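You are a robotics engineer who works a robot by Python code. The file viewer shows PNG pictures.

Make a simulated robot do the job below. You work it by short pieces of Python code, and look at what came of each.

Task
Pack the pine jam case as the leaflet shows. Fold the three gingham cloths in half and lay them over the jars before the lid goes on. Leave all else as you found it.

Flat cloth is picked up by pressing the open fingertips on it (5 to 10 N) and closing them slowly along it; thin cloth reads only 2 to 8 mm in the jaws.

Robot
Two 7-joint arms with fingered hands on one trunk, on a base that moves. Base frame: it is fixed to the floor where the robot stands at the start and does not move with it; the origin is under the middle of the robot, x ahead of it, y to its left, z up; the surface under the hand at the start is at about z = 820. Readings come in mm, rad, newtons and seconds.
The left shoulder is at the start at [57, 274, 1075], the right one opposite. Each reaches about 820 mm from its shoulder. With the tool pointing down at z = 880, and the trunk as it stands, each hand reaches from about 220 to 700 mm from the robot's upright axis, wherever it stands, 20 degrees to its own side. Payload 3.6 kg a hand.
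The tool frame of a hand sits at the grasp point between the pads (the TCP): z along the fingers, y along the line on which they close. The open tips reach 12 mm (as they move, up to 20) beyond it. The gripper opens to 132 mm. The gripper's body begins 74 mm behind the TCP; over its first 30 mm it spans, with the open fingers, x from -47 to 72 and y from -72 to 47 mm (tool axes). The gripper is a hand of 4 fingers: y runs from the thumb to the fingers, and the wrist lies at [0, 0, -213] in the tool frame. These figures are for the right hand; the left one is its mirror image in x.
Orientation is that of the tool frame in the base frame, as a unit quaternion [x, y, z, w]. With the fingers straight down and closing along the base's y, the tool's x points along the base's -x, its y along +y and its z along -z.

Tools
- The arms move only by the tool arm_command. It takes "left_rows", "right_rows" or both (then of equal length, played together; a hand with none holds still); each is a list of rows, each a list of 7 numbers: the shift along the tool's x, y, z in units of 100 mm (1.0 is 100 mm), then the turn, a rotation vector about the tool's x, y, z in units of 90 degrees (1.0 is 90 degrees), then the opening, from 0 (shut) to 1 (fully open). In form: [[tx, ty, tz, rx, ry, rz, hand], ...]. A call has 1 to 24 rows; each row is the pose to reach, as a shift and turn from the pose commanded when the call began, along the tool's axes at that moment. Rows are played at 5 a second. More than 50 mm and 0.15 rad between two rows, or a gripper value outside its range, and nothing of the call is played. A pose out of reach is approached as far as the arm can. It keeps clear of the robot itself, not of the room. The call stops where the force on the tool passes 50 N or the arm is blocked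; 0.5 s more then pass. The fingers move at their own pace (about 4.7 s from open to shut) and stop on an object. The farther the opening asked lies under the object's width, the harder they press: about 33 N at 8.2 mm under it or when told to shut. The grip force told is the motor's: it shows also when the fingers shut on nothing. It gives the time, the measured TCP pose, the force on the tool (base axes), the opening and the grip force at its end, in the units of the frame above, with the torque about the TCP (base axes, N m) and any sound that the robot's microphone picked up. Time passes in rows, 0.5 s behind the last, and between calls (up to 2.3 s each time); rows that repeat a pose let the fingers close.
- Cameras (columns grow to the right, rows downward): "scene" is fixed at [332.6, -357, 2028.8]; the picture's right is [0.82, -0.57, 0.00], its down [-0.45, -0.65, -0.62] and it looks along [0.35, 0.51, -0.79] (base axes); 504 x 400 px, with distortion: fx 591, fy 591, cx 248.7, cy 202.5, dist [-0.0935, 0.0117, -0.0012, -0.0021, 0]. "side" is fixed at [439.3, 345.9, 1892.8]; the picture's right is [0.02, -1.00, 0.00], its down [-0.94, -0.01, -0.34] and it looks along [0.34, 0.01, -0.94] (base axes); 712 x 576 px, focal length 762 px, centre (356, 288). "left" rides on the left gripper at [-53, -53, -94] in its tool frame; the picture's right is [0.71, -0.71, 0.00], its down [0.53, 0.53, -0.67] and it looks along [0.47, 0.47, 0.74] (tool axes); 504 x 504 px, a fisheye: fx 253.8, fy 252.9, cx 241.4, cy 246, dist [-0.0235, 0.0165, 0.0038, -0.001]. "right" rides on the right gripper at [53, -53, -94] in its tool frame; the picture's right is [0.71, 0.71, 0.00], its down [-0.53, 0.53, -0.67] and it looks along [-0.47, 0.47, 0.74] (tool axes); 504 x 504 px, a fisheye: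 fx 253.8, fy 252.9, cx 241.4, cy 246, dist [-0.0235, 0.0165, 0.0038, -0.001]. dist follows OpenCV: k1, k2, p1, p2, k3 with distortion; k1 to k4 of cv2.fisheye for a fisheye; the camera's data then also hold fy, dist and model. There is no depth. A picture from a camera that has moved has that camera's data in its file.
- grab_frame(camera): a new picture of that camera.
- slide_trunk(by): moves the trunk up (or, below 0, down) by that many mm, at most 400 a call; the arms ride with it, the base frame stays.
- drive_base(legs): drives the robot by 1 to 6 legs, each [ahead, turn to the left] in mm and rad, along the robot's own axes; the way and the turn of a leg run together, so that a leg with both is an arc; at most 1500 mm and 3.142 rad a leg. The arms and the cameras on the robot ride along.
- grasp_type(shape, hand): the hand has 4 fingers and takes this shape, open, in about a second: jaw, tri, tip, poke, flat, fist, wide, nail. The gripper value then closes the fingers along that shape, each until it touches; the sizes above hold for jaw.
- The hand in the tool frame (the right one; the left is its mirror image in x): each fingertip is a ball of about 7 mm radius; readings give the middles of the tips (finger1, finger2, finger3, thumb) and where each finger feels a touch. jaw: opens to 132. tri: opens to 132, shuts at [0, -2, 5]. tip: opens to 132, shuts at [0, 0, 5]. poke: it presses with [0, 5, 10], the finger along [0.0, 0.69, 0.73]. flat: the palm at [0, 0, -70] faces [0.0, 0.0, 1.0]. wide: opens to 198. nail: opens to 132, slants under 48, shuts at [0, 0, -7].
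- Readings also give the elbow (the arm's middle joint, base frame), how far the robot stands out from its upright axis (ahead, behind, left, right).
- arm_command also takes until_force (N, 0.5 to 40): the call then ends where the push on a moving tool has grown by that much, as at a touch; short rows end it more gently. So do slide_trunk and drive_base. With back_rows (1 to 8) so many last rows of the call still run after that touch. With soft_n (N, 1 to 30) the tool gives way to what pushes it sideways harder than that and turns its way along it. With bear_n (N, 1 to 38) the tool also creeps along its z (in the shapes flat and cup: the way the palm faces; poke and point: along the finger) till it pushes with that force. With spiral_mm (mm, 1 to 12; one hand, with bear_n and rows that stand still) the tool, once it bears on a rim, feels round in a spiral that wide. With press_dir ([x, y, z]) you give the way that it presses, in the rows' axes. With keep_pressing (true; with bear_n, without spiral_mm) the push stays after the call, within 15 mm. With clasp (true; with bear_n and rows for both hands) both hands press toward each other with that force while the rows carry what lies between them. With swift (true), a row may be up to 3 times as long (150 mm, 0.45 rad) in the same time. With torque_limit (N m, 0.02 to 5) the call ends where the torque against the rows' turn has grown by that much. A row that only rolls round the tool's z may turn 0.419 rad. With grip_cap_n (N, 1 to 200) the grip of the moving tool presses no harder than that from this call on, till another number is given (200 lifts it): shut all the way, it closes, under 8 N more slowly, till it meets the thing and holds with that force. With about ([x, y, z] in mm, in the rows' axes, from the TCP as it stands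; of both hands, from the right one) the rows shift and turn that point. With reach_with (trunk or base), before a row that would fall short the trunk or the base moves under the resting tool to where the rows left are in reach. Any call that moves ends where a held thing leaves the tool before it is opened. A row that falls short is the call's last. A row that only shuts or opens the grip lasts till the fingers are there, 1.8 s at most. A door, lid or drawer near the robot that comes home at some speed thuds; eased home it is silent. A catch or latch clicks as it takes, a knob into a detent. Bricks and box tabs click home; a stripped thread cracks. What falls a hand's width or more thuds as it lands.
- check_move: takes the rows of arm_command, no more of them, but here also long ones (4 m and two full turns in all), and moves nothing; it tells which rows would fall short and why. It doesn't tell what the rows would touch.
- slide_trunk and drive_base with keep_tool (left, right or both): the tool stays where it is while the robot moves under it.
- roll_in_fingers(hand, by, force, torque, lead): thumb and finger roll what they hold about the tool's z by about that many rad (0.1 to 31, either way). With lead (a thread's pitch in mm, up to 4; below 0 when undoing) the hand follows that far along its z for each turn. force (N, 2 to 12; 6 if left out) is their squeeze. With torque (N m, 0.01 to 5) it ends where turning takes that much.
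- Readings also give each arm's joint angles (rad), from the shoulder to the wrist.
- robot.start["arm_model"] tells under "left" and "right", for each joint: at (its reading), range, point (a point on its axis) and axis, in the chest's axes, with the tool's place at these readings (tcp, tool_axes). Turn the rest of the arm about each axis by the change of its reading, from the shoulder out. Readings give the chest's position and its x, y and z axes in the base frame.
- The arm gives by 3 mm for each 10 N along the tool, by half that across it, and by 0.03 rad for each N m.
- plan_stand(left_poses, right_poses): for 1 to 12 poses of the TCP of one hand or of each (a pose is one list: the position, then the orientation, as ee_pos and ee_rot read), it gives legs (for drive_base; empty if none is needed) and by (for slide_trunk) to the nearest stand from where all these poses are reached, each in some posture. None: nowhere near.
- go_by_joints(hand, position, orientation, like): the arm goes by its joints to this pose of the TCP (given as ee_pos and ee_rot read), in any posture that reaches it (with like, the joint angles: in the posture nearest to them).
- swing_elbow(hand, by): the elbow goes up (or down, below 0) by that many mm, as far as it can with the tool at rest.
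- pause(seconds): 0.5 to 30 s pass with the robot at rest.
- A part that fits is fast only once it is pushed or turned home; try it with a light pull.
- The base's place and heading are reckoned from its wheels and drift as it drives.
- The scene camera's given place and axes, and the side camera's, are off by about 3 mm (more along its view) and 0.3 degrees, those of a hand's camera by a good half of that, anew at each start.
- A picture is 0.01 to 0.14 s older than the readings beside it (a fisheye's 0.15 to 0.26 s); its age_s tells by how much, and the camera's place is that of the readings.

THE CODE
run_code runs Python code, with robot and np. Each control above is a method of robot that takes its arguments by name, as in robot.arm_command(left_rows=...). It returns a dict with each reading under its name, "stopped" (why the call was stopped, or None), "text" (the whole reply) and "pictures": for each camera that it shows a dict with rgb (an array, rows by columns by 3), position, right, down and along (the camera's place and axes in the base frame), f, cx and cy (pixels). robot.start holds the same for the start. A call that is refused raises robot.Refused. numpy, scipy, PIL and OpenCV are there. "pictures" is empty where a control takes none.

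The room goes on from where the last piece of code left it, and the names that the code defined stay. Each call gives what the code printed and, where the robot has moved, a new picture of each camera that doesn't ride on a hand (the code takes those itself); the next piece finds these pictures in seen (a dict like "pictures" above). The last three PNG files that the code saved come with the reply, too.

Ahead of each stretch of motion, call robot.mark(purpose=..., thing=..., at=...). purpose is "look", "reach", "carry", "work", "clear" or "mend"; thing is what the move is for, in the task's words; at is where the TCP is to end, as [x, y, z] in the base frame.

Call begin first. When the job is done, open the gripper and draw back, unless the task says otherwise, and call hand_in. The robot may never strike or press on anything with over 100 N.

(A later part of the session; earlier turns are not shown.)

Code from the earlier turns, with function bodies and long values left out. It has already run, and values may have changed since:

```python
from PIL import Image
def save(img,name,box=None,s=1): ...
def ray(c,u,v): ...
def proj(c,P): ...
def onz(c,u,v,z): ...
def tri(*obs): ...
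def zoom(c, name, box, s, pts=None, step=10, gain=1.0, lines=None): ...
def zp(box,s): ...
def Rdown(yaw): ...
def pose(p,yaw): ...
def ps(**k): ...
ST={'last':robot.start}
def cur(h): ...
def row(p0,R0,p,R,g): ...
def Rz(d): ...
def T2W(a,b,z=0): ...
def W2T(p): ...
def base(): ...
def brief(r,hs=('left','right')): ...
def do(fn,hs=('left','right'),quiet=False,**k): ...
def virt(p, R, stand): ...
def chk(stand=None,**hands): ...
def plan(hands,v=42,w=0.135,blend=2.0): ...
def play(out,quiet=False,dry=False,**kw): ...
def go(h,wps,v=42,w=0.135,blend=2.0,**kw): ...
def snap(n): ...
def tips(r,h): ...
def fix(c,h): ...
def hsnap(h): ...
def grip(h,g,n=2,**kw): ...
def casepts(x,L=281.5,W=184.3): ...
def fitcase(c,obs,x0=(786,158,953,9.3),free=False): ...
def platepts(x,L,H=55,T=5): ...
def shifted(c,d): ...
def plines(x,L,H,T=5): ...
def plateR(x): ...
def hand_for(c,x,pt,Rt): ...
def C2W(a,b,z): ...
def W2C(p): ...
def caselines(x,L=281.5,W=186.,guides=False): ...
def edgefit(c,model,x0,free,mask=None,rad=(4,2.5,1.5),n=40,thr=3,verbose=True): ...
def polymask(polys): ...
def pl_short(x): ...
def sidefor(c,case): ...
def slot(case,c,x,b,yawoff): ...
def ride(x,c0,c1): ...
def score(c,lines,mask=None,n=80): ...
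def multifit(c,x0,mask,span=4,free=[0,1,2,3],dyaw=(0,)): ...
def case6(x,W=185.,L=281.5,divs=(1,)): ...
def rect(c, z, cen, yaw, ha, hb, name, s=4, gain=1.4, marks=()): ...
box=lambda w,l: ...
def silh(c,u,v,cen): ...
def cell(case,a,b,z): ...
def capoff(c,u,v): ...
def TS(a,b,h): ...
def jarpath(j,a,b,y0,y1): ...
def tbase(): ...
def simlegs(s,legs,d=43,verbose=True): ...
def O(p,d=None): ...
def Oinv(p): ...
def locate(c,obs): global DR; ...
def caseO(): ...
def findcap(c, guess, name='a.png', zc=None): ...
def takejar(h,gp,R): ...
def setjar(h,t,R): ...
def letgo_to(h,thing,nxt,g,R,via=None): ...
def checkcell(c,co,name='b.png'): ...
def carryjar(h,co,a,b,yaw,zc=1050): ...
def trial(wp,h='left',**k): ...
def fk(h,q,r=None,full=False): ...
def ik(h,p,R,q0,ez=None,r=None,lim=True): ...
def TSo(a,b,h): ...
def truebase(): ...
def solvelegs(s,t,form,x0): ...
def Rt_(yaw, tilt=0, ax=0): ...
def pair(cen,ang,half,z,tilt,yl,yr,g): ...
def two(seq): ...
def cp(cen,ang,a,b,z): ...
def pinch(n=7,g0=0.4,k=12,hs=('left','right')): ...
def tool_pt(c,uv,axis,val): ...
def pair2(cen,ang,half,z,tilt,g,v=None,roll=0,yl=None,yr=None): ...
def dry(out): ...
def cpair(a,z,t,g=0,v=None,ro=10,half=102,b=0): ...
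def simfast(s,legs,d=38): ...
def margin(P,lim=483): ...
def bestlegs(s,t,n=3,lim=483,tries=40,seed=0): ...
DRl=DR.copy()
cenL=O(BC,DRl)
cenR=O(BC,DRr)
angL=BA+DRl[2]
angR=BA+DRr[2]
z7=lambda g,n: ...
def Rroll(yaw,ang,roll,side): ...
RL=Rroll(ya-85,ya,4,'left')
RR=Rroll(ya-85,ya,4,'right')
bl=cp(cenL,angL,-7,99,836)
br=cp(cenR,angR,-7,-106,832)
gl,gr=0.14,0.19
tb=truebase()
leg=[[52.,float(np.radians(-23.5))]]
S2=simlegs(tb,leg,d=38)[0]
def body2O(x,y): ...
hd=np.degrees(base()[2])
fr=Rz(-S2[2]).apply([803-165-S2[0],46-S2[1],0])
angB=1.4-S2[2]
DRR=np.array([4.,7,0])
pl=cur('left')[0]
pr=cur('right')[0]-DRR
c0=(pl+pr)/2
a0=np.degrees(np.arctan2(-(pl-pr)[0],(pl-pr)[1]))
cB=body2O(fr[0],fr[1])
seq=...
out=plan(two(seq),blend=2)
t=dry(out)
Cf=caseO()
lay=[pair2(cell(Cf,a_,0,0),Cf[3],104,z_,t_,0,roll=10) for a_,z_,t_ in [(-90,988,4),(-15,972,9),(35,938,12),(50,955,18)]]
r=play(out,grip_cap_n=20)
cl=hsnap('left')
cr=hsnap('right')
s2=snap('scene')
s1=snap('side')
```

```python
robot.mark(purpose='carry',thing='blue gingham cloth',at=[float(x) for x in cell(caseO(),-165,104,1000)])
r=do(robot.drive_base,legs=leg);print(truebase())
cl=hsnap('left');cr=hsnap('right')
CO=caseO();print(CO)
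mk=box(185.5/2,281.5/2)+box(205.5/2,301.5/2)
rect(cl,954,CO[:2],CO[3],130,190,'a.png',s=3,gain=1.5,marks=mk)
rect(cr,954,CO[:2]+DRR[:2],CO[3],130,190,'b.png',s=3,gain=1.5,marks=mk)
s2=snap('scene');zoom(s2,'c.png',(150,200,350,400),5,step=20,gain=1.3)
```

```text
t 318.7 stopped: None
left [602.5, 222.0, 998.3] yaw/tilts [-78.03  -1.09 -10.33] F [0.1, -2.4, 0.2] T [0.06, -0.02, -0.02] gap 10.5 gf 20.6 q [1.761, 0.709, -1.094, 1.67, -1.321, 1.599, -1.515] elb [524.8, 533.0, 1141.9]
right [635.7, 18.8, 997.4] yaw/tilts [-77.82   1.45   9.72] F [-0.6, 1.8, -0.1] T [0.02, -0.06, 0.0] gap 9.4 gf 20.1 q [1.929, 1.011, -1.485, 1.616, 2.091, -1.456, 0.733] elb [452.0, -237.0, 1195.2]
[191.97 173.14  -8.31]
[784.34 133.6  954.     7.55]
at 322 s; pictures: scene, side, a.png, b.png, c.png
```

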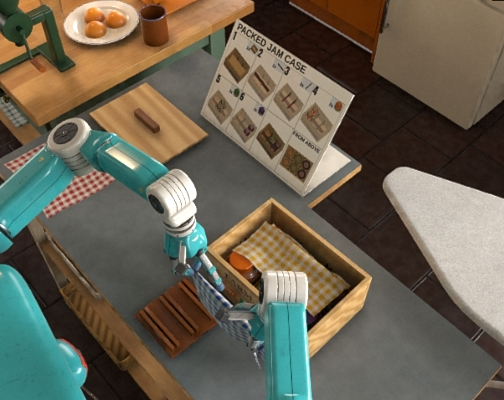

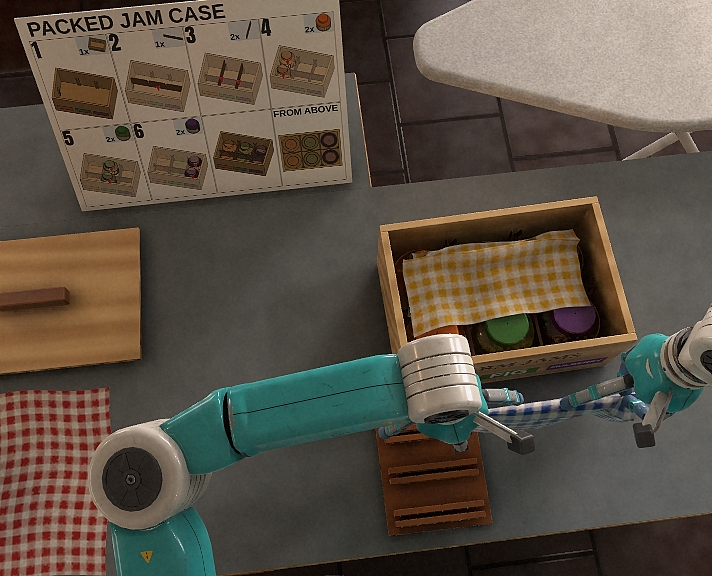

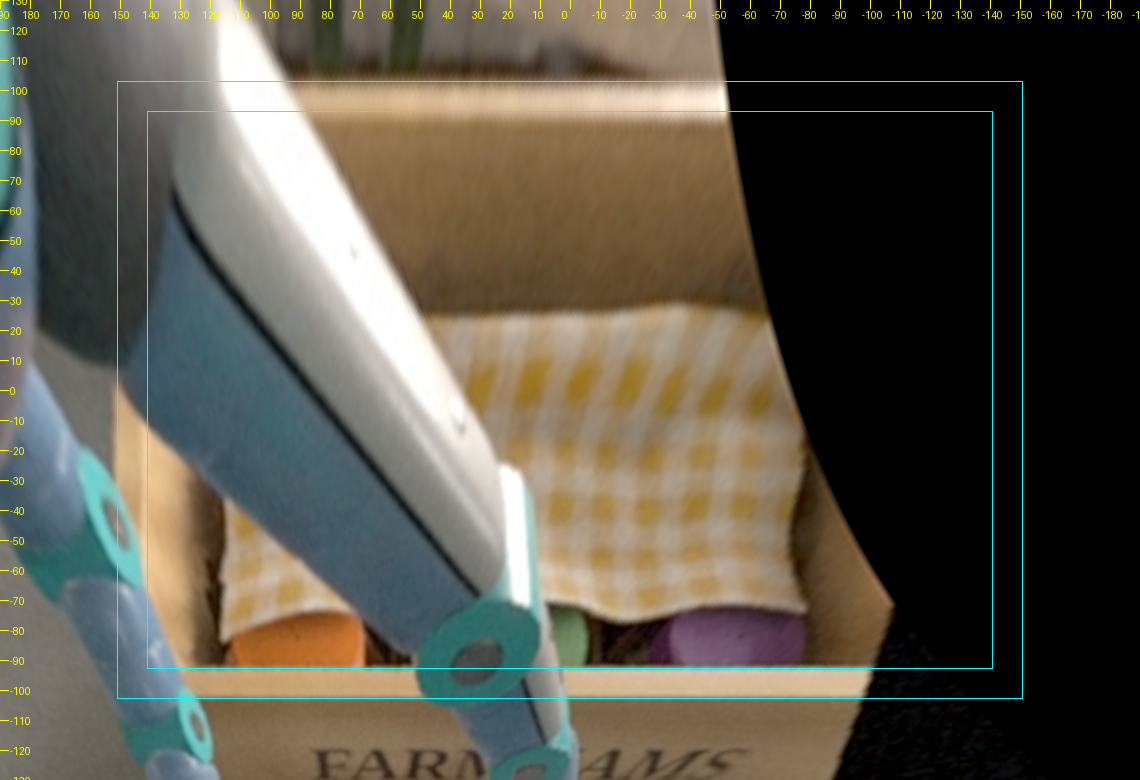

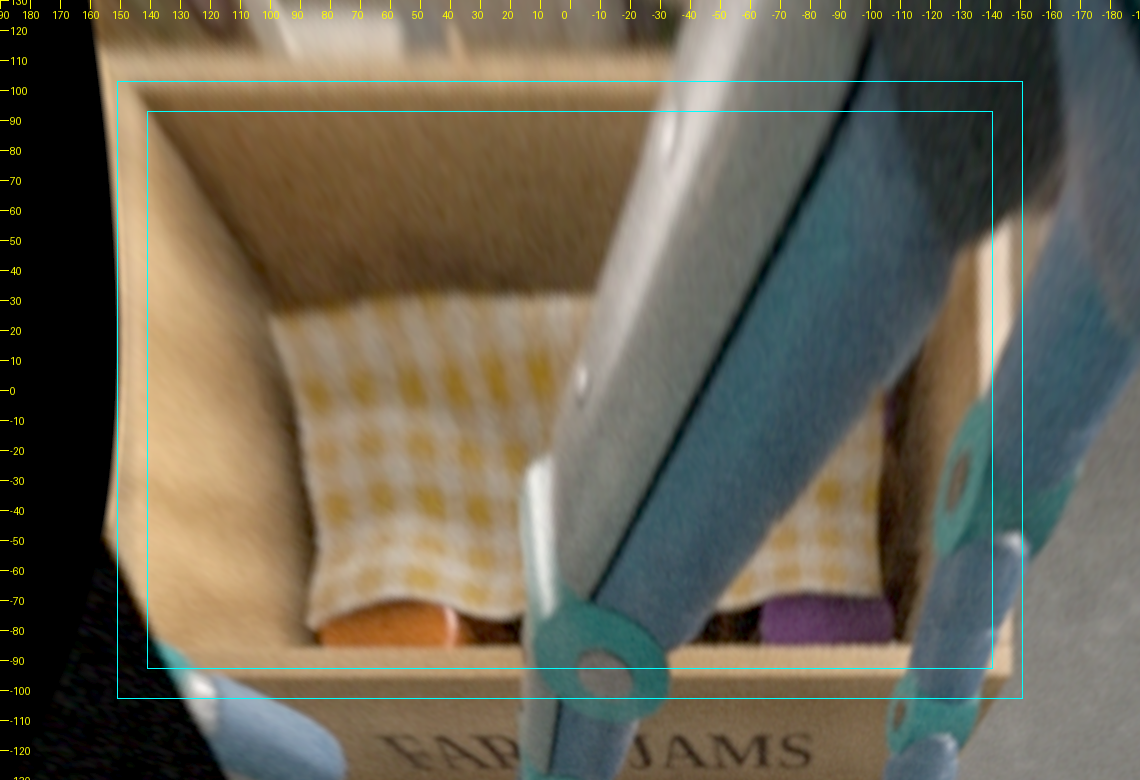

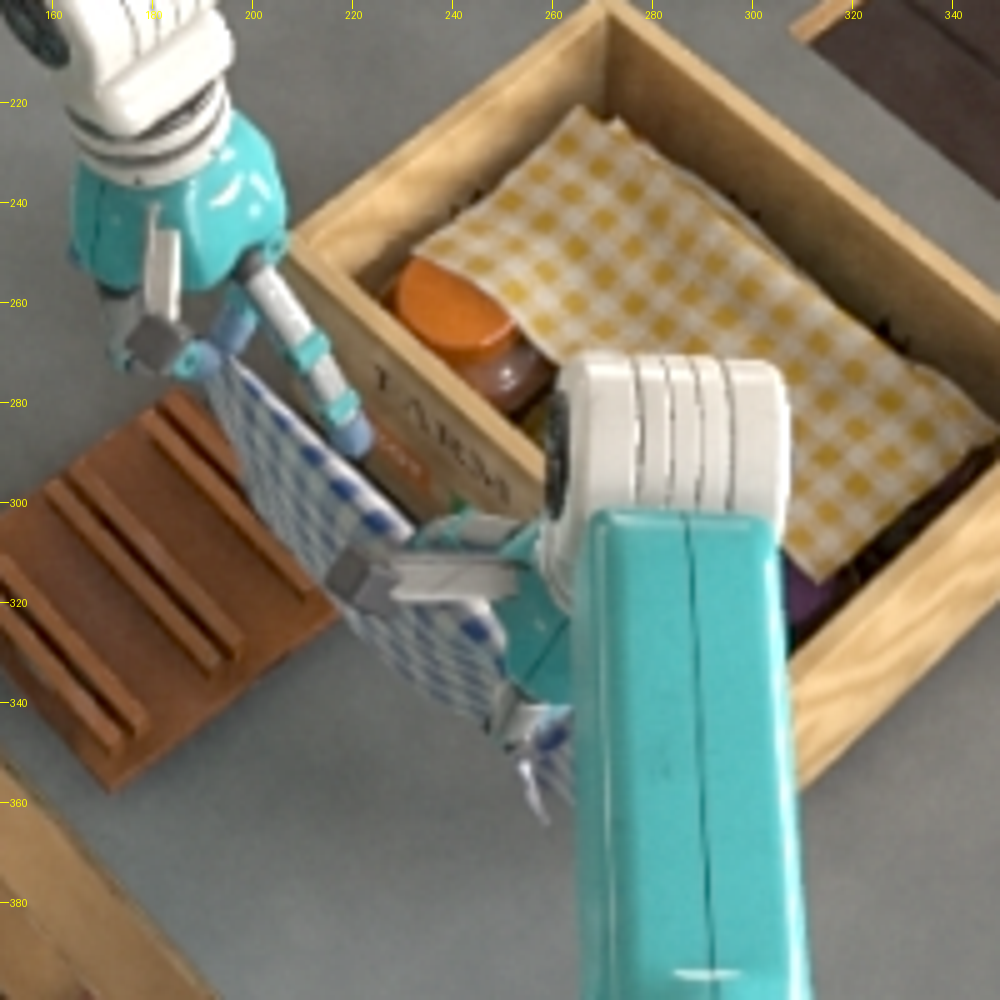

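```python
CO[:2]=cell(CO,-0.5,1,0)[:2];DRR=np.array([10.5,11,0])
H=106
seq=[cpair(-95,990,3,v=24,half=H),cpair(-15,976,8,v=20,half=H),cpair(24,962,11,v=14,half=H),cpair(44,938,13,v=10,half=H)]
out=plan(two(seq),blend=2.0);t=dry(out);print(len(out['left']),t)
if t.startswith('every'):
    robot.mark(purpose='carry',thing='blue gingham cloth',at=[float(x) for x in seq[-1][0][0]])
    r=play(out)
    cl=hsnap('left');cr=hsnap('right')
    Image.fromarray(np.hstack([cl['rgb'],cr['rgb']])).resize((1512,756),Image.BICUBIC).save('h.png')
    s1=snap('side');zoom(s1,'a.png',(360,170,680,420),3.5,step=20,gain=1.3)
    s2=snap('scene');zoom(s2,'c.png',(190,170,390,370),5,step=20)
```

```text
16 right hand would fall short: row 14, 15, 16 (row 14: the arm is stretched; short by 11.0 mm and 0.017 rad; no clear posture reache
at 325 s; pictures: scene, side
```

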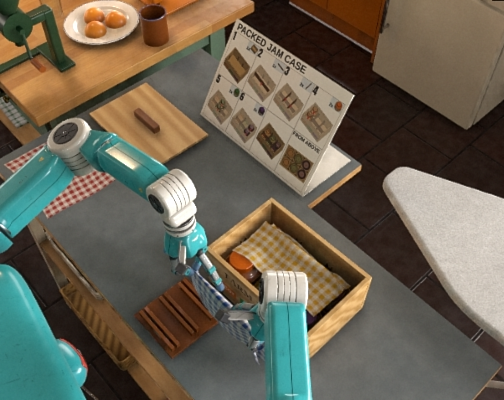

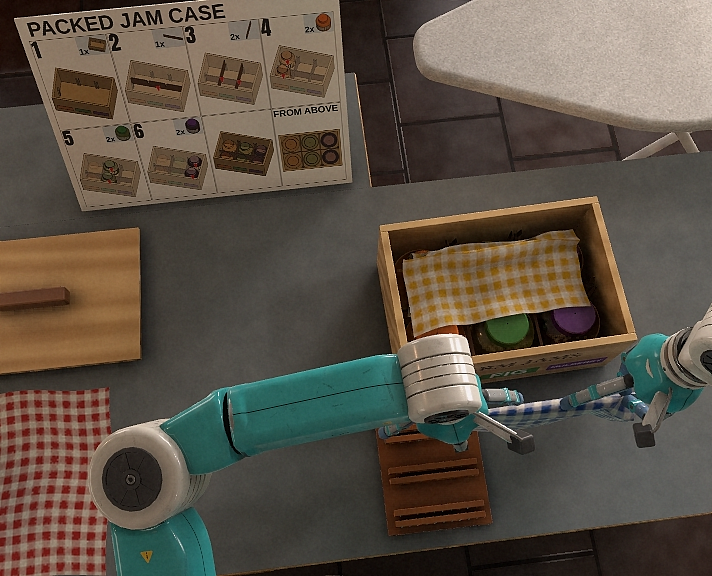

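```python
for T in (17,19,21,23):
    seq=[cpair(-95,990,4,v=24,half=H),cpair(-15,976,T*.6,v=20,half=H),cpair(24,962,T*.87,v=14,half=H),cpair(44,938,T,v=10,half=H)]
    out=plan(two(seq),blend=2.0);t=dry(out);print(T,len(out['left']),t)
    if t.startswith('every'):
        t2=dry(plan(two(seq+[cpair(50,941,T+3,half=H),cpair(58,955,T+5,half=H)]),blend=1));print(t2)
        if t2.startswith('every'): break
if t.startswith('every') and t2.startswith('every'):
    robot.mark(purpose='carry',thing='blue gingham cloth',at=[float(x) for x in seq[-1][0][0]])
    r=play(out)
    cl=hsnap('left');cr=hsnap('right')
    Image.fromarray(np.hstack([cl['rgb'],cr['rgb']])).resize((1512,756),Image.BICUBIC).save('h.png')
    s1=snap('side');zoom(s1,'a.png',(360,170,680,420),3.5,step=20,gain=1.3)
    s2=snap('scene');zoom(s2,'c.png',(190,170,390,370),5,step=20)
```

```text
17 16 every row is in reach
every row is in reach
rows 16
t 332.1 stopped: None
left [813.0, 244.9, 938.1] yaw/tilts [-77.33 -18.03  -7.98] F [-0.1, -0.4, 0.1] T [0.07, 0.0, 0.0] gap 10.5 gf 19.9 q [1.723, 0.496, -1.243, 0.974, -1.653, 1.37, -2.021] elb [539.1, 473.2, 1108.1]
right [851.8, 46.6, 937.6] yaw/tilts [-77.23 -15.34  12.19] F [-0.4, -0.5, -0.2] T [0.05, -0.06, 0.0] gap 9.4 gf 19.6 q [1.789, 0.426, -1.464, 0.499, 1.895, -1.304, 0.195] elb [519.1, -83.0, 1115.9]
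  > left joints allow a turn about the tool's z of: [0.873, -5.061]
  > right joints allow a turn about the tool's z of: [2.793, -3.142]
at 334 s; pictures: scene, side, h.png, a.png, c.png
```

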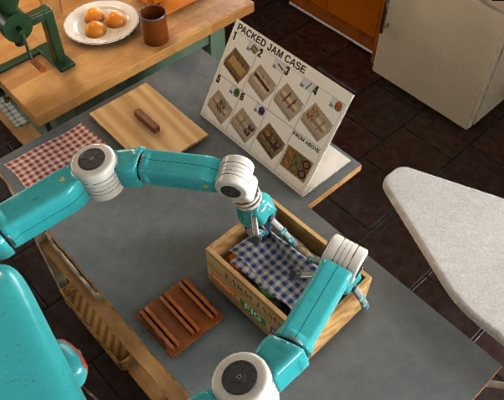

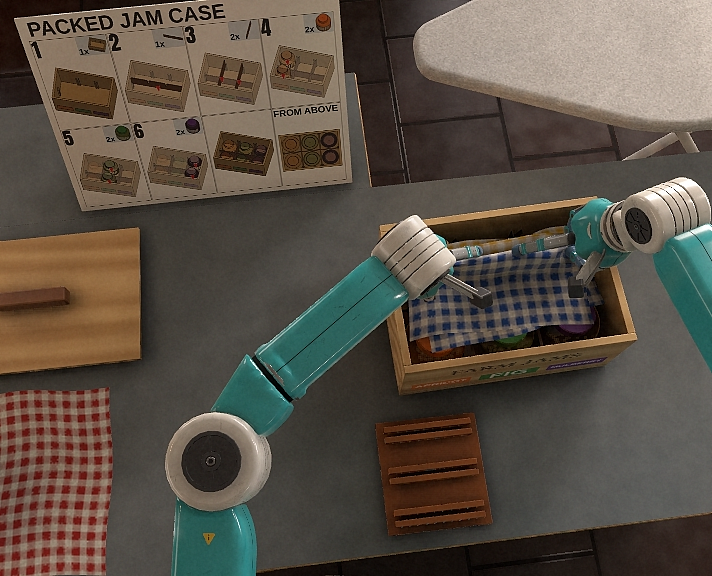

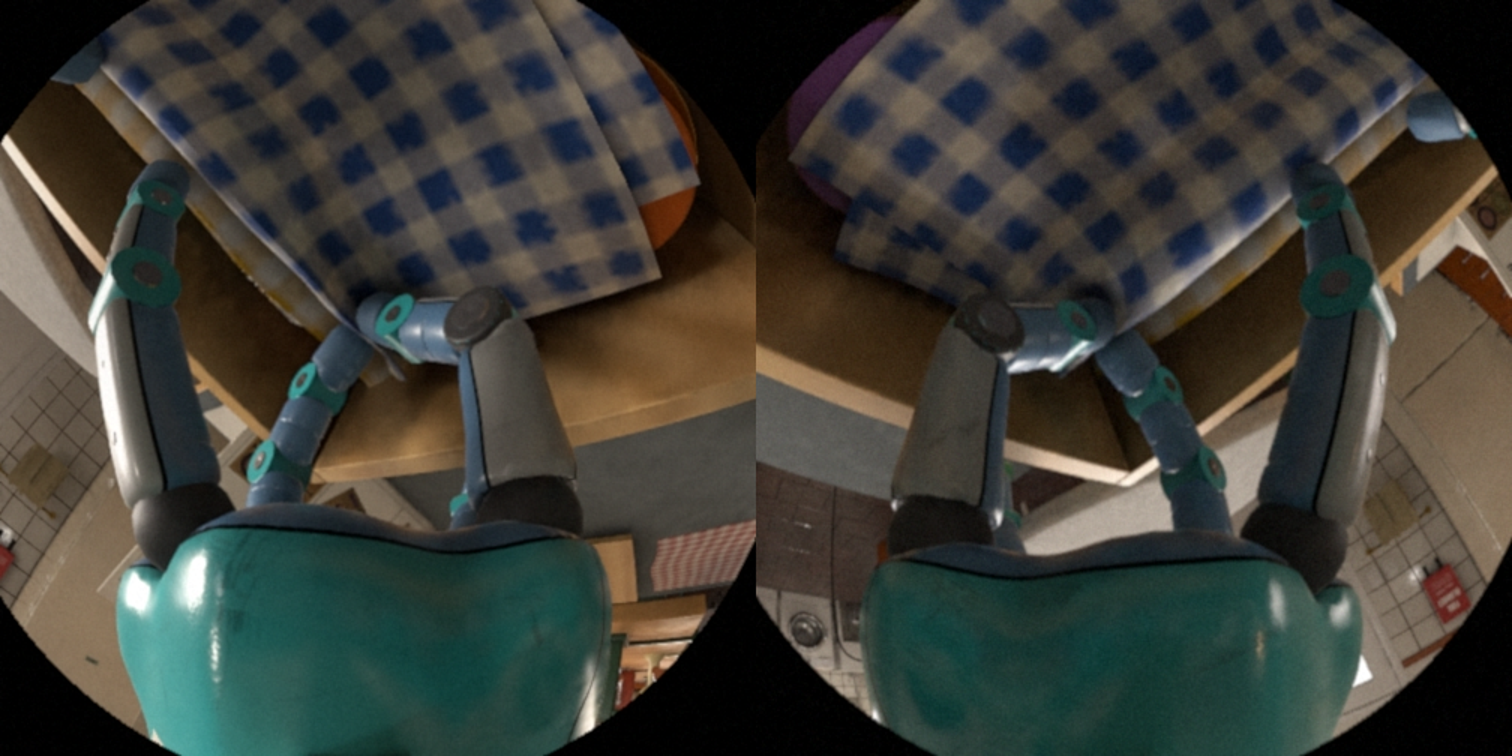

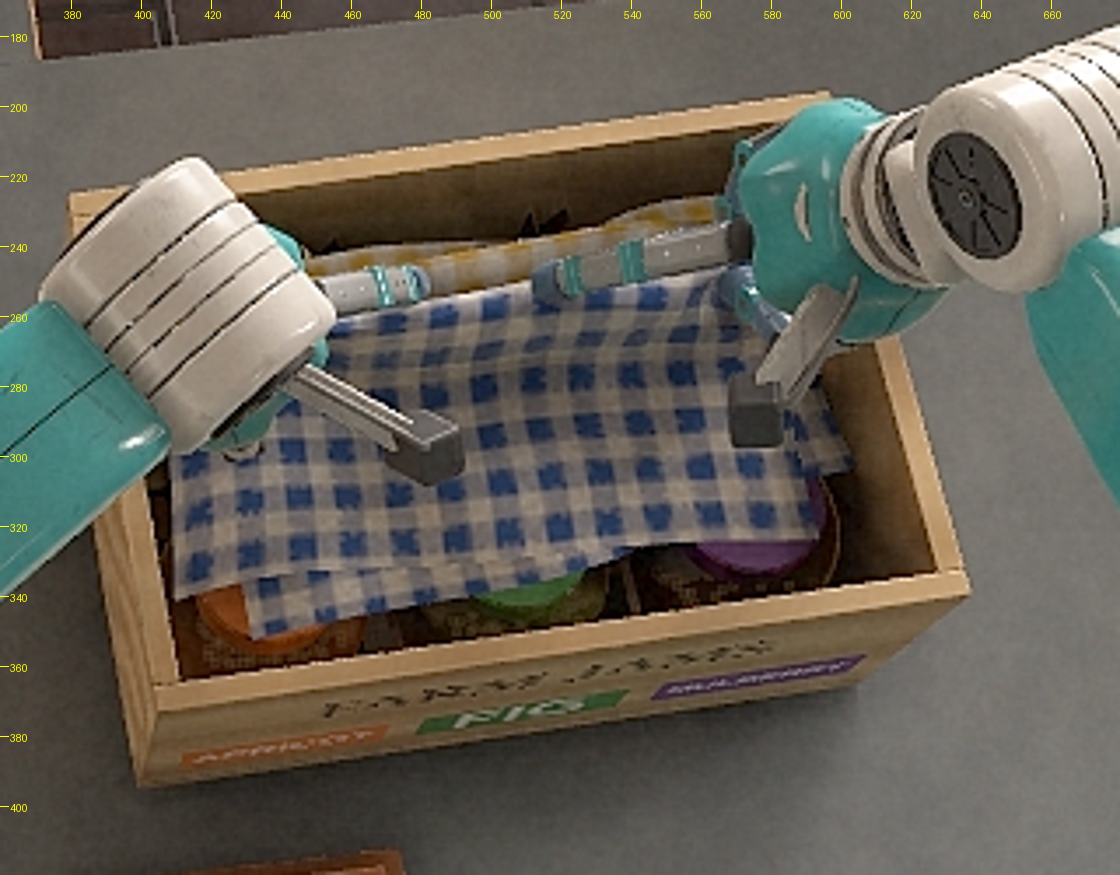

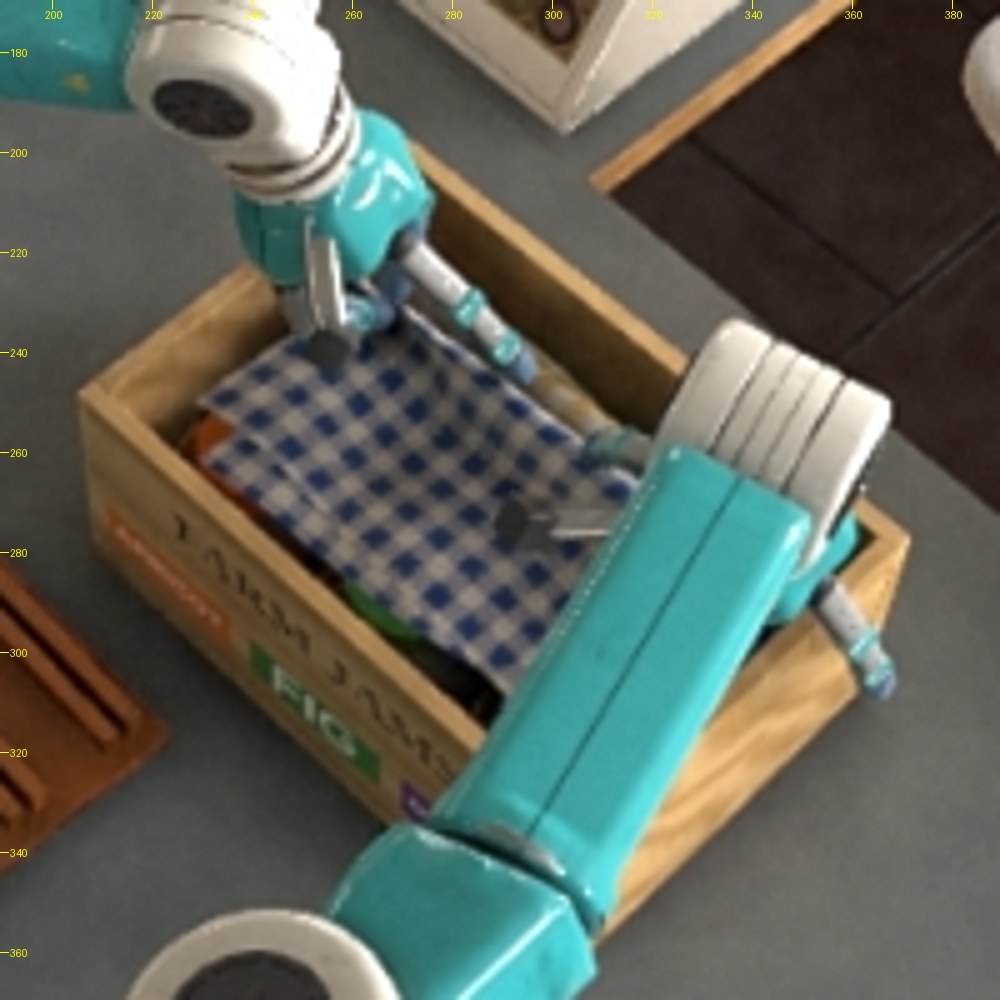

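```python
def topview(tag=''):
    global cl,cr,s1
    cl=hsnap('left');cr=hsnap('right');s1=snap('side')
    zoom(s1,'a.png',(360,170,680,420),3.5,step=20,gain=1.3)
    rect(cl,921,CO[:2],CO[3],105,155,'b.png',s=3,gain=1.7);rect(cr,921,CO[:2]+DRR[:2],CO[3],105,155,'c.png',s=3,gain=1.7)
    Image.fromarray(np.vstack([np.array(Image.open('b.png')),np.array(Image.open('c.png'))])).save('d.png')
    Image.fromarray(np.hstack([cl['rgb'],cr['rgb']])).resize((1512,756),Image.BICUBIC).save('h.png')
    Image.open('a.png').save('a2.png')
topview()
R1=lambda a,z,t,g,v=8,b=0:cpair(a,z,t,g,v,half=H,b=b)[1]
print(dry(plan({'right':[R1(44,940,18,.1),R1(35,941,20,.1,b=6),R1(35,933,21,.1,b=6),R1(55,931,22,.1,b=4)]},blend=1)))
```

```text
every row is in reach
at 334 s; pictures: scene, side, d.png, h.png, a2.png
```

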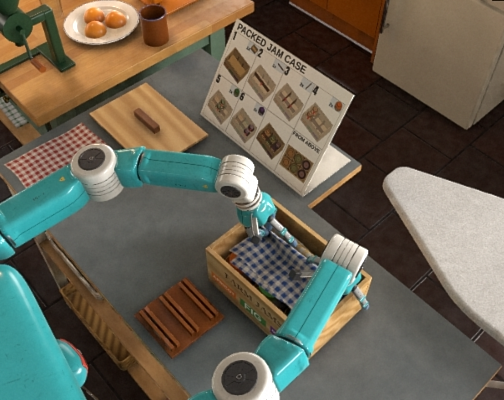

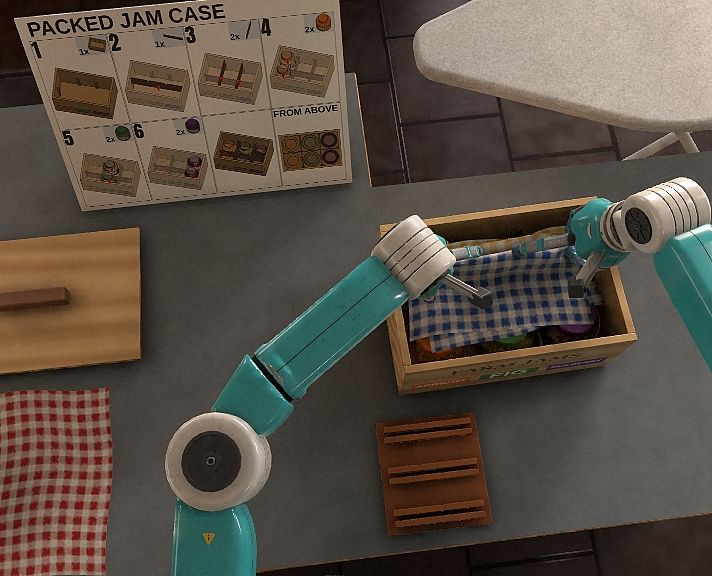

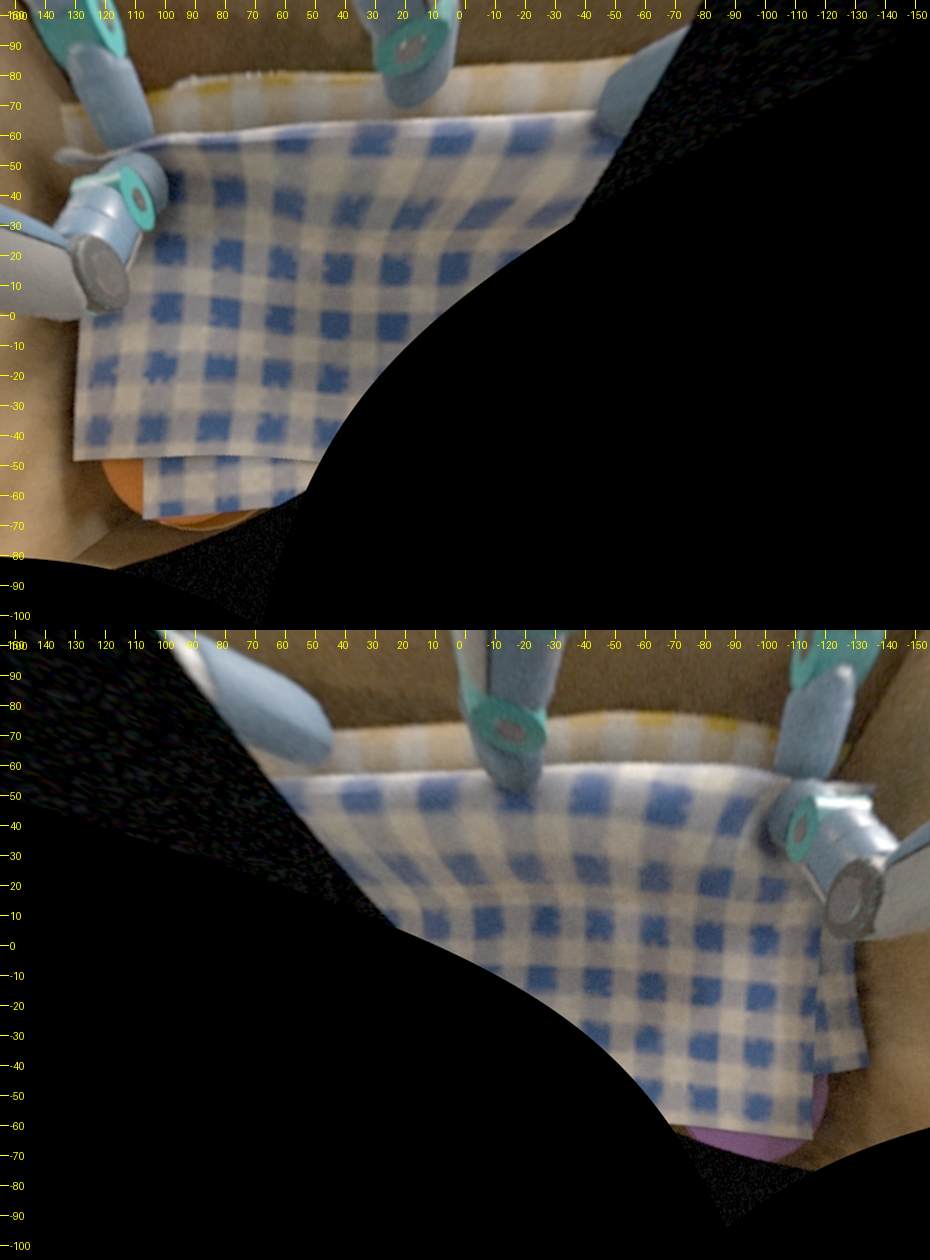

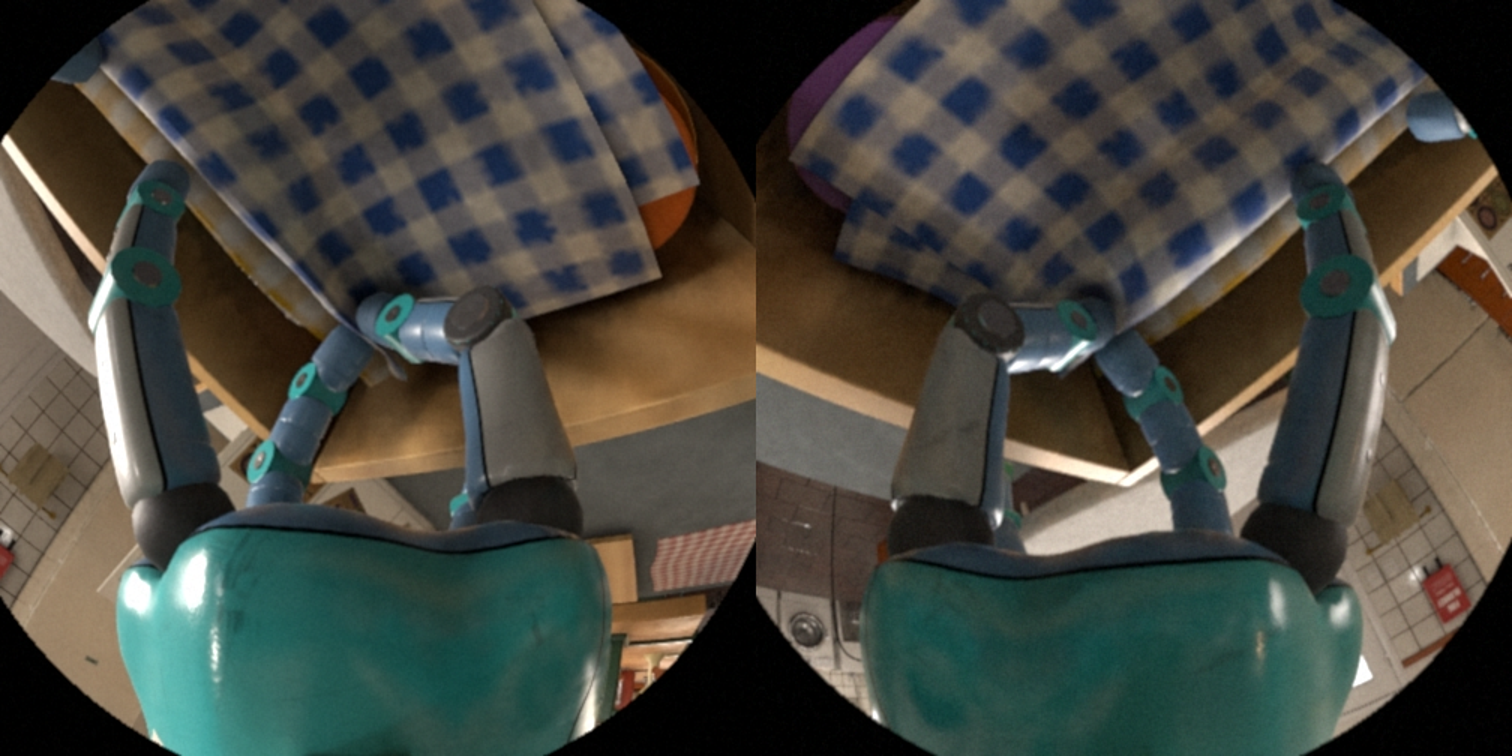

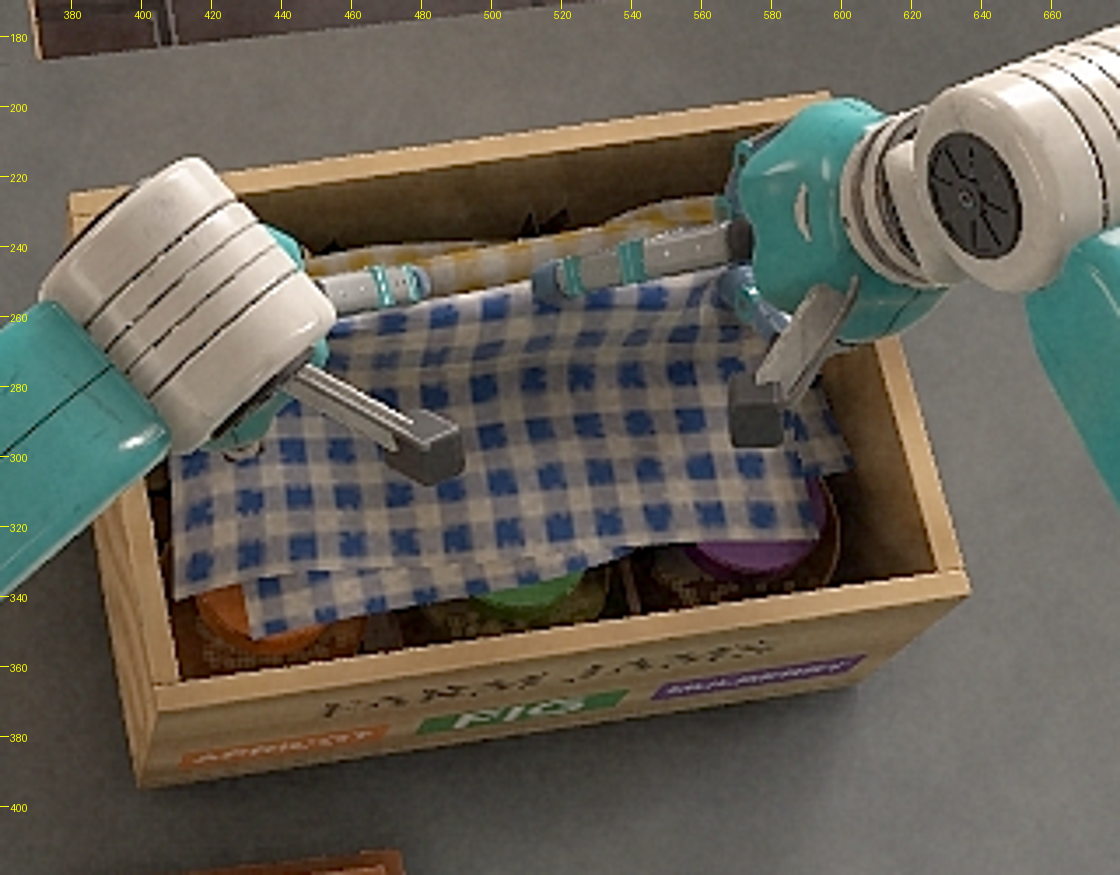

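```python
robot.mark(purpose='work',thing='blue gingham cloth',at=[float(x) for x in R1(55,932,22,.1)[0]])
r=grip('right',0.1,n=1)
r=go('right',[R1(40,942,19,.1,6,b=3),R1(34,941,21,.1,6,b=7),R1(33,937,21,.1,6,b=7)],blend=1)
p0,R0=cur('right')
r=do(robot.arm_command,hs=['right'],right_rows=[row(p0,R0,p0+[0,0,-k*3.],R0,.1) for k in range(1,5)],until_force=2.0)
print(r['right_fingertips']);print([ (Rz(-CO[3]).apply(t-np.r_[CO[:2],0]-DRR)).round(1) for t in tips(r,'right')])
topview()
```

```text
t 334.4 stopped: None
right [851.9, 46.6, 937.7] yaw/tilts [-77.23 -15.34  12.19] F [-0.5, -0.3, -0.2] T [0.05, -0.09, -0.01] gap 11.1 gf 0.1 q [1.789, 0.428, -1.464, 0.499, 1.895, -1.304, 0.195] elb [519.1, -83.0, 1115.9]
  > left_mean force: [-0.02, -0.22, 0.06]
  > right_mean force: [-0.46, -0.27, -0.18]
  > right joints allow a turn about the tool's z of: [2.793, -3.142]
right [[90.3, -0.2, -5.0], [0.0, 9.9, 3.6], [-93.6, -0.5, -6.4], [-0.1, -11.9, 5.5]]
rows 4
t 335.9 stopped: None
right [840.4, 51.9, 937.5] yaw/tilts [-77.1  -19.59  12.76] F [-0.1, -0.3, -0.4] T [0.05, -0.07, 0.0] gap 12.7 gf 0.0 q [1.801, 0.583, -1.541, 0.857, 1.868, -1.147, 0.401] elb [513.0, -128.9, 1131.9]
  > right joints allow a turn about the tool's z of: [2.618, -3.316]
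t 337.6 stopped: stopped in row 4 (right hand): the force on the tool changed by as much as was asked; the commanded pose now lies on the row's line, as far along as the tool got
right [840.6, 51.7, 930.2] yaw/tilts [-77.12 -19.44  12.74] F [-0.5, -0.3, 0.8] T [0.03, -0.13, -0.01] gap 14.2 gf 0.1 q [1.787, 0.581, -1.538, 0.862, 1.857, -1.136, 0.405] elb [513.3, -129.9, 1128.1]
  > right joints allow a turn about the tool's z of: [2.618, -3.316]
  > stopped in row 4 (right hand): the force on the tool changed by as much as was asked; the commanded pose now lies on the row's line, as far along as the tool got
[[95.8, 0.3, -10.1], [0.5, 13.9, 4.4], [-96.6, 0.0, -9.4], [0.3, -13.7, 4.5]]
[array([ 22.5,  -6.2, 953.3]), array([ 48.1, -97.6, 931.3]), array([  38.2, -195.9,  925.1]), array([ 22.5, -98.4, 921.1])]
at 338 s; pictures: scene, side, d.png, h.png, a2.png
```

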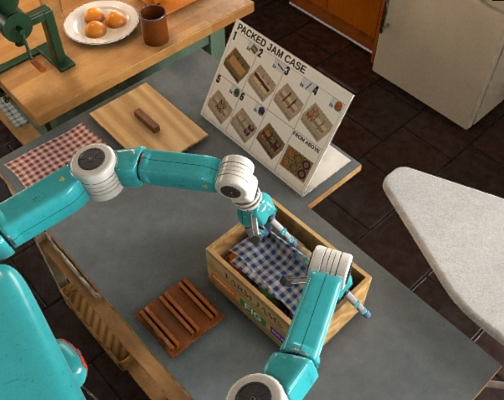

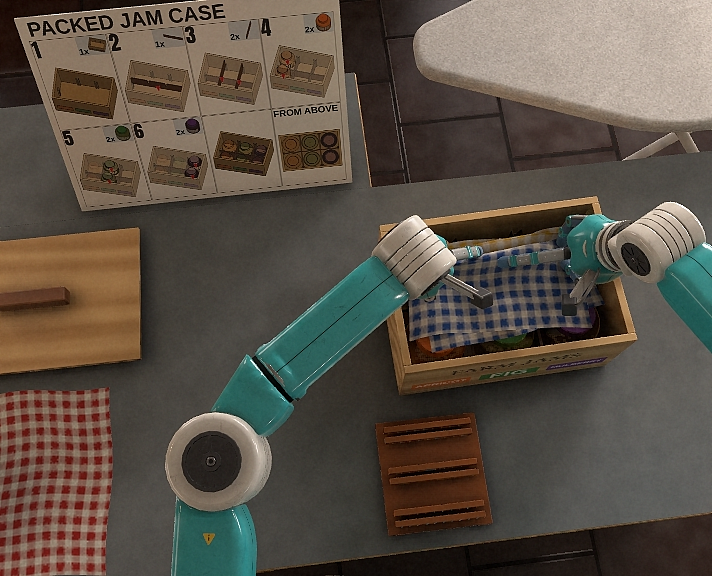

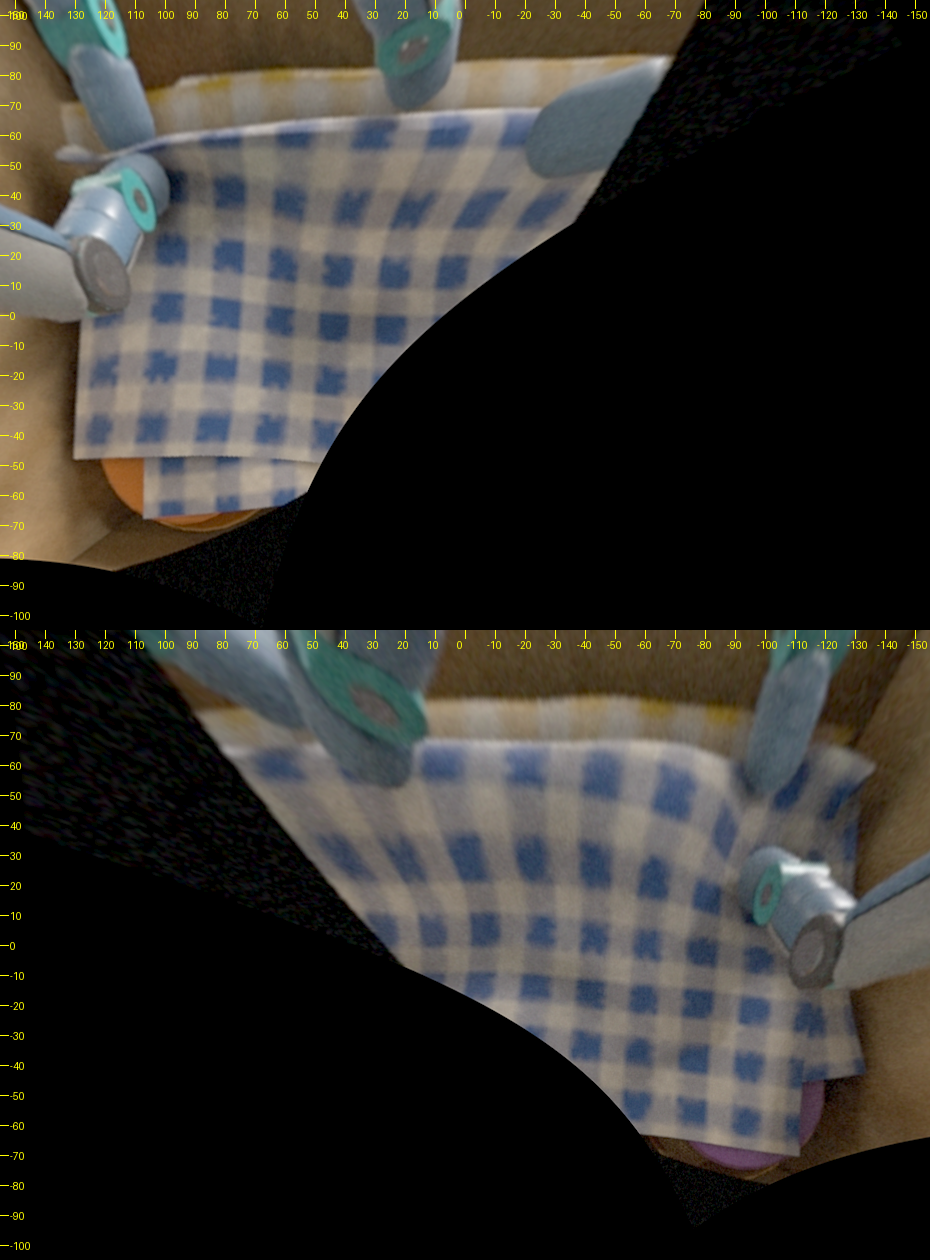

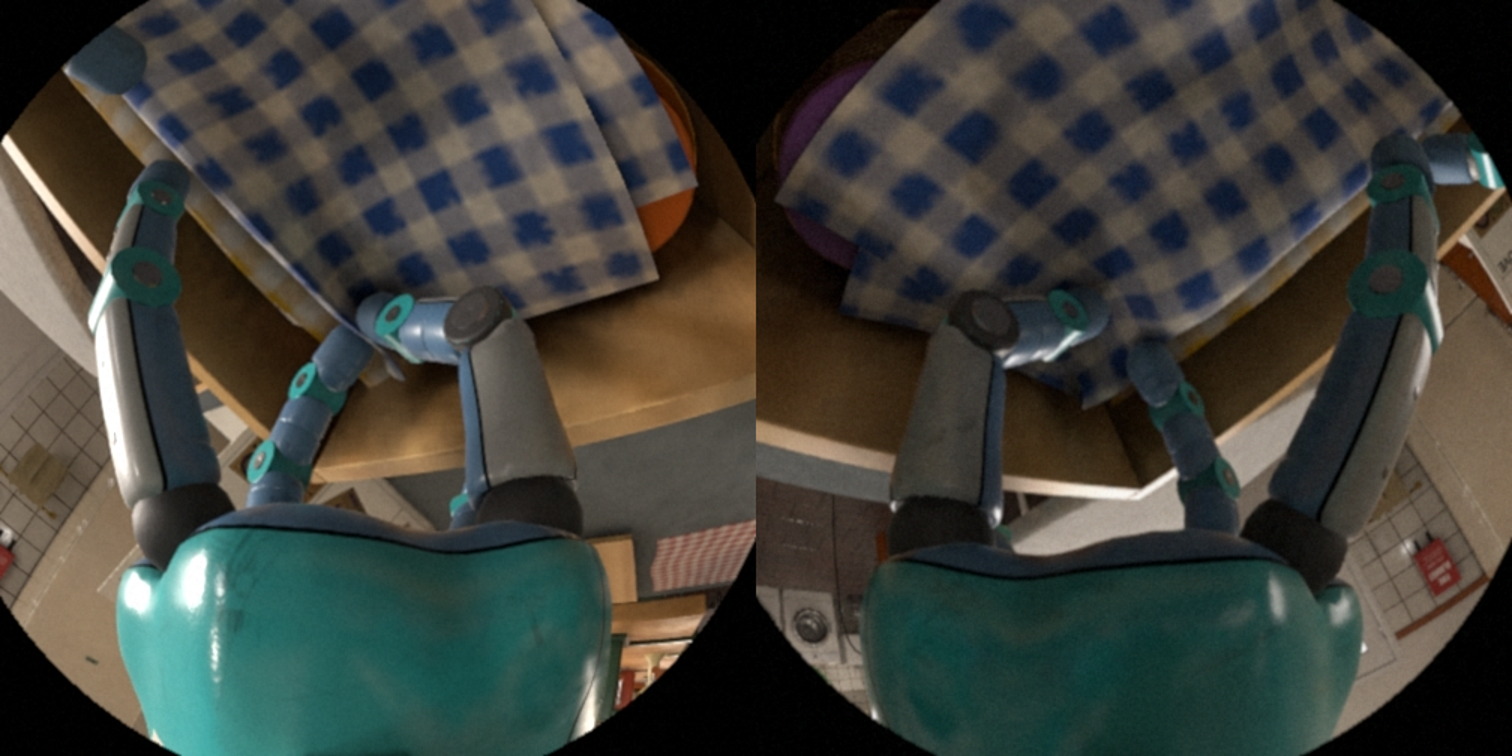

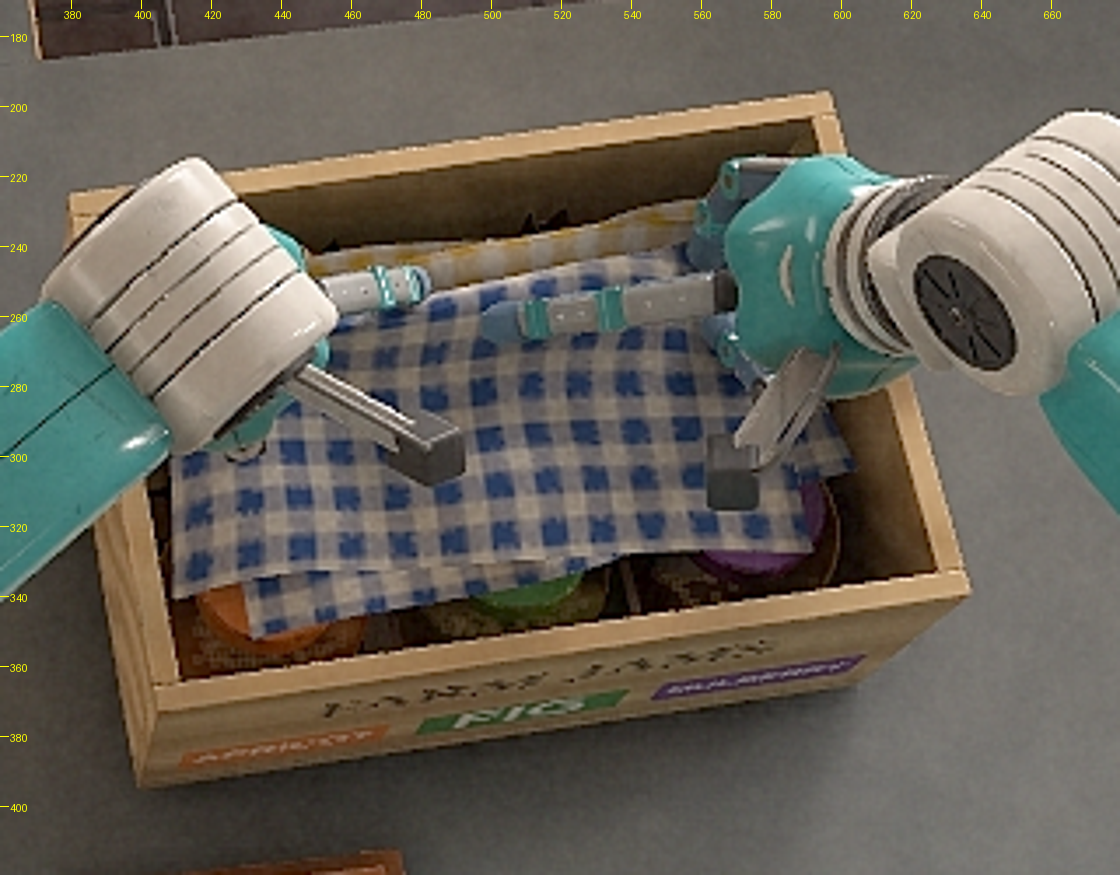

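```python
r=go('right',[R1(55,929.3,21.5,.1,4.5,b=3)],blend=1)
print([ (Rz(-CO[3]).apply(t-np.r_[CO[:2],0]-DRR)).round(1) for t in tips(r,'right')])
topview()
```

```text
rows 6
t 339.7 stopped: None
right [861.2, 50.7, 930.7] yaw/tilts [-76.94 -20.07  12.85] F [-0.9, -0.4, 3.2] T [0.01, -0.02, -0.02] gap 13.3 gf 0.1 q [1.775, 0.48, -1.506, 0.639, 1.873, -1.169, 0.281] elb [518.2, -99.9, 1116.1]
  > right joints allow a turn about the tool's z of: [2.793, -3.316]
[array([ 42.5,  -9.9, 953.6]), array([  68.4, -101.3,  932. ]), array([  58.6, -199.6,  925.7]), array([  42.9, -102.1,  921.5])]
at 341 s; pictures: scene, side, d.png, h.png, a2.png
```

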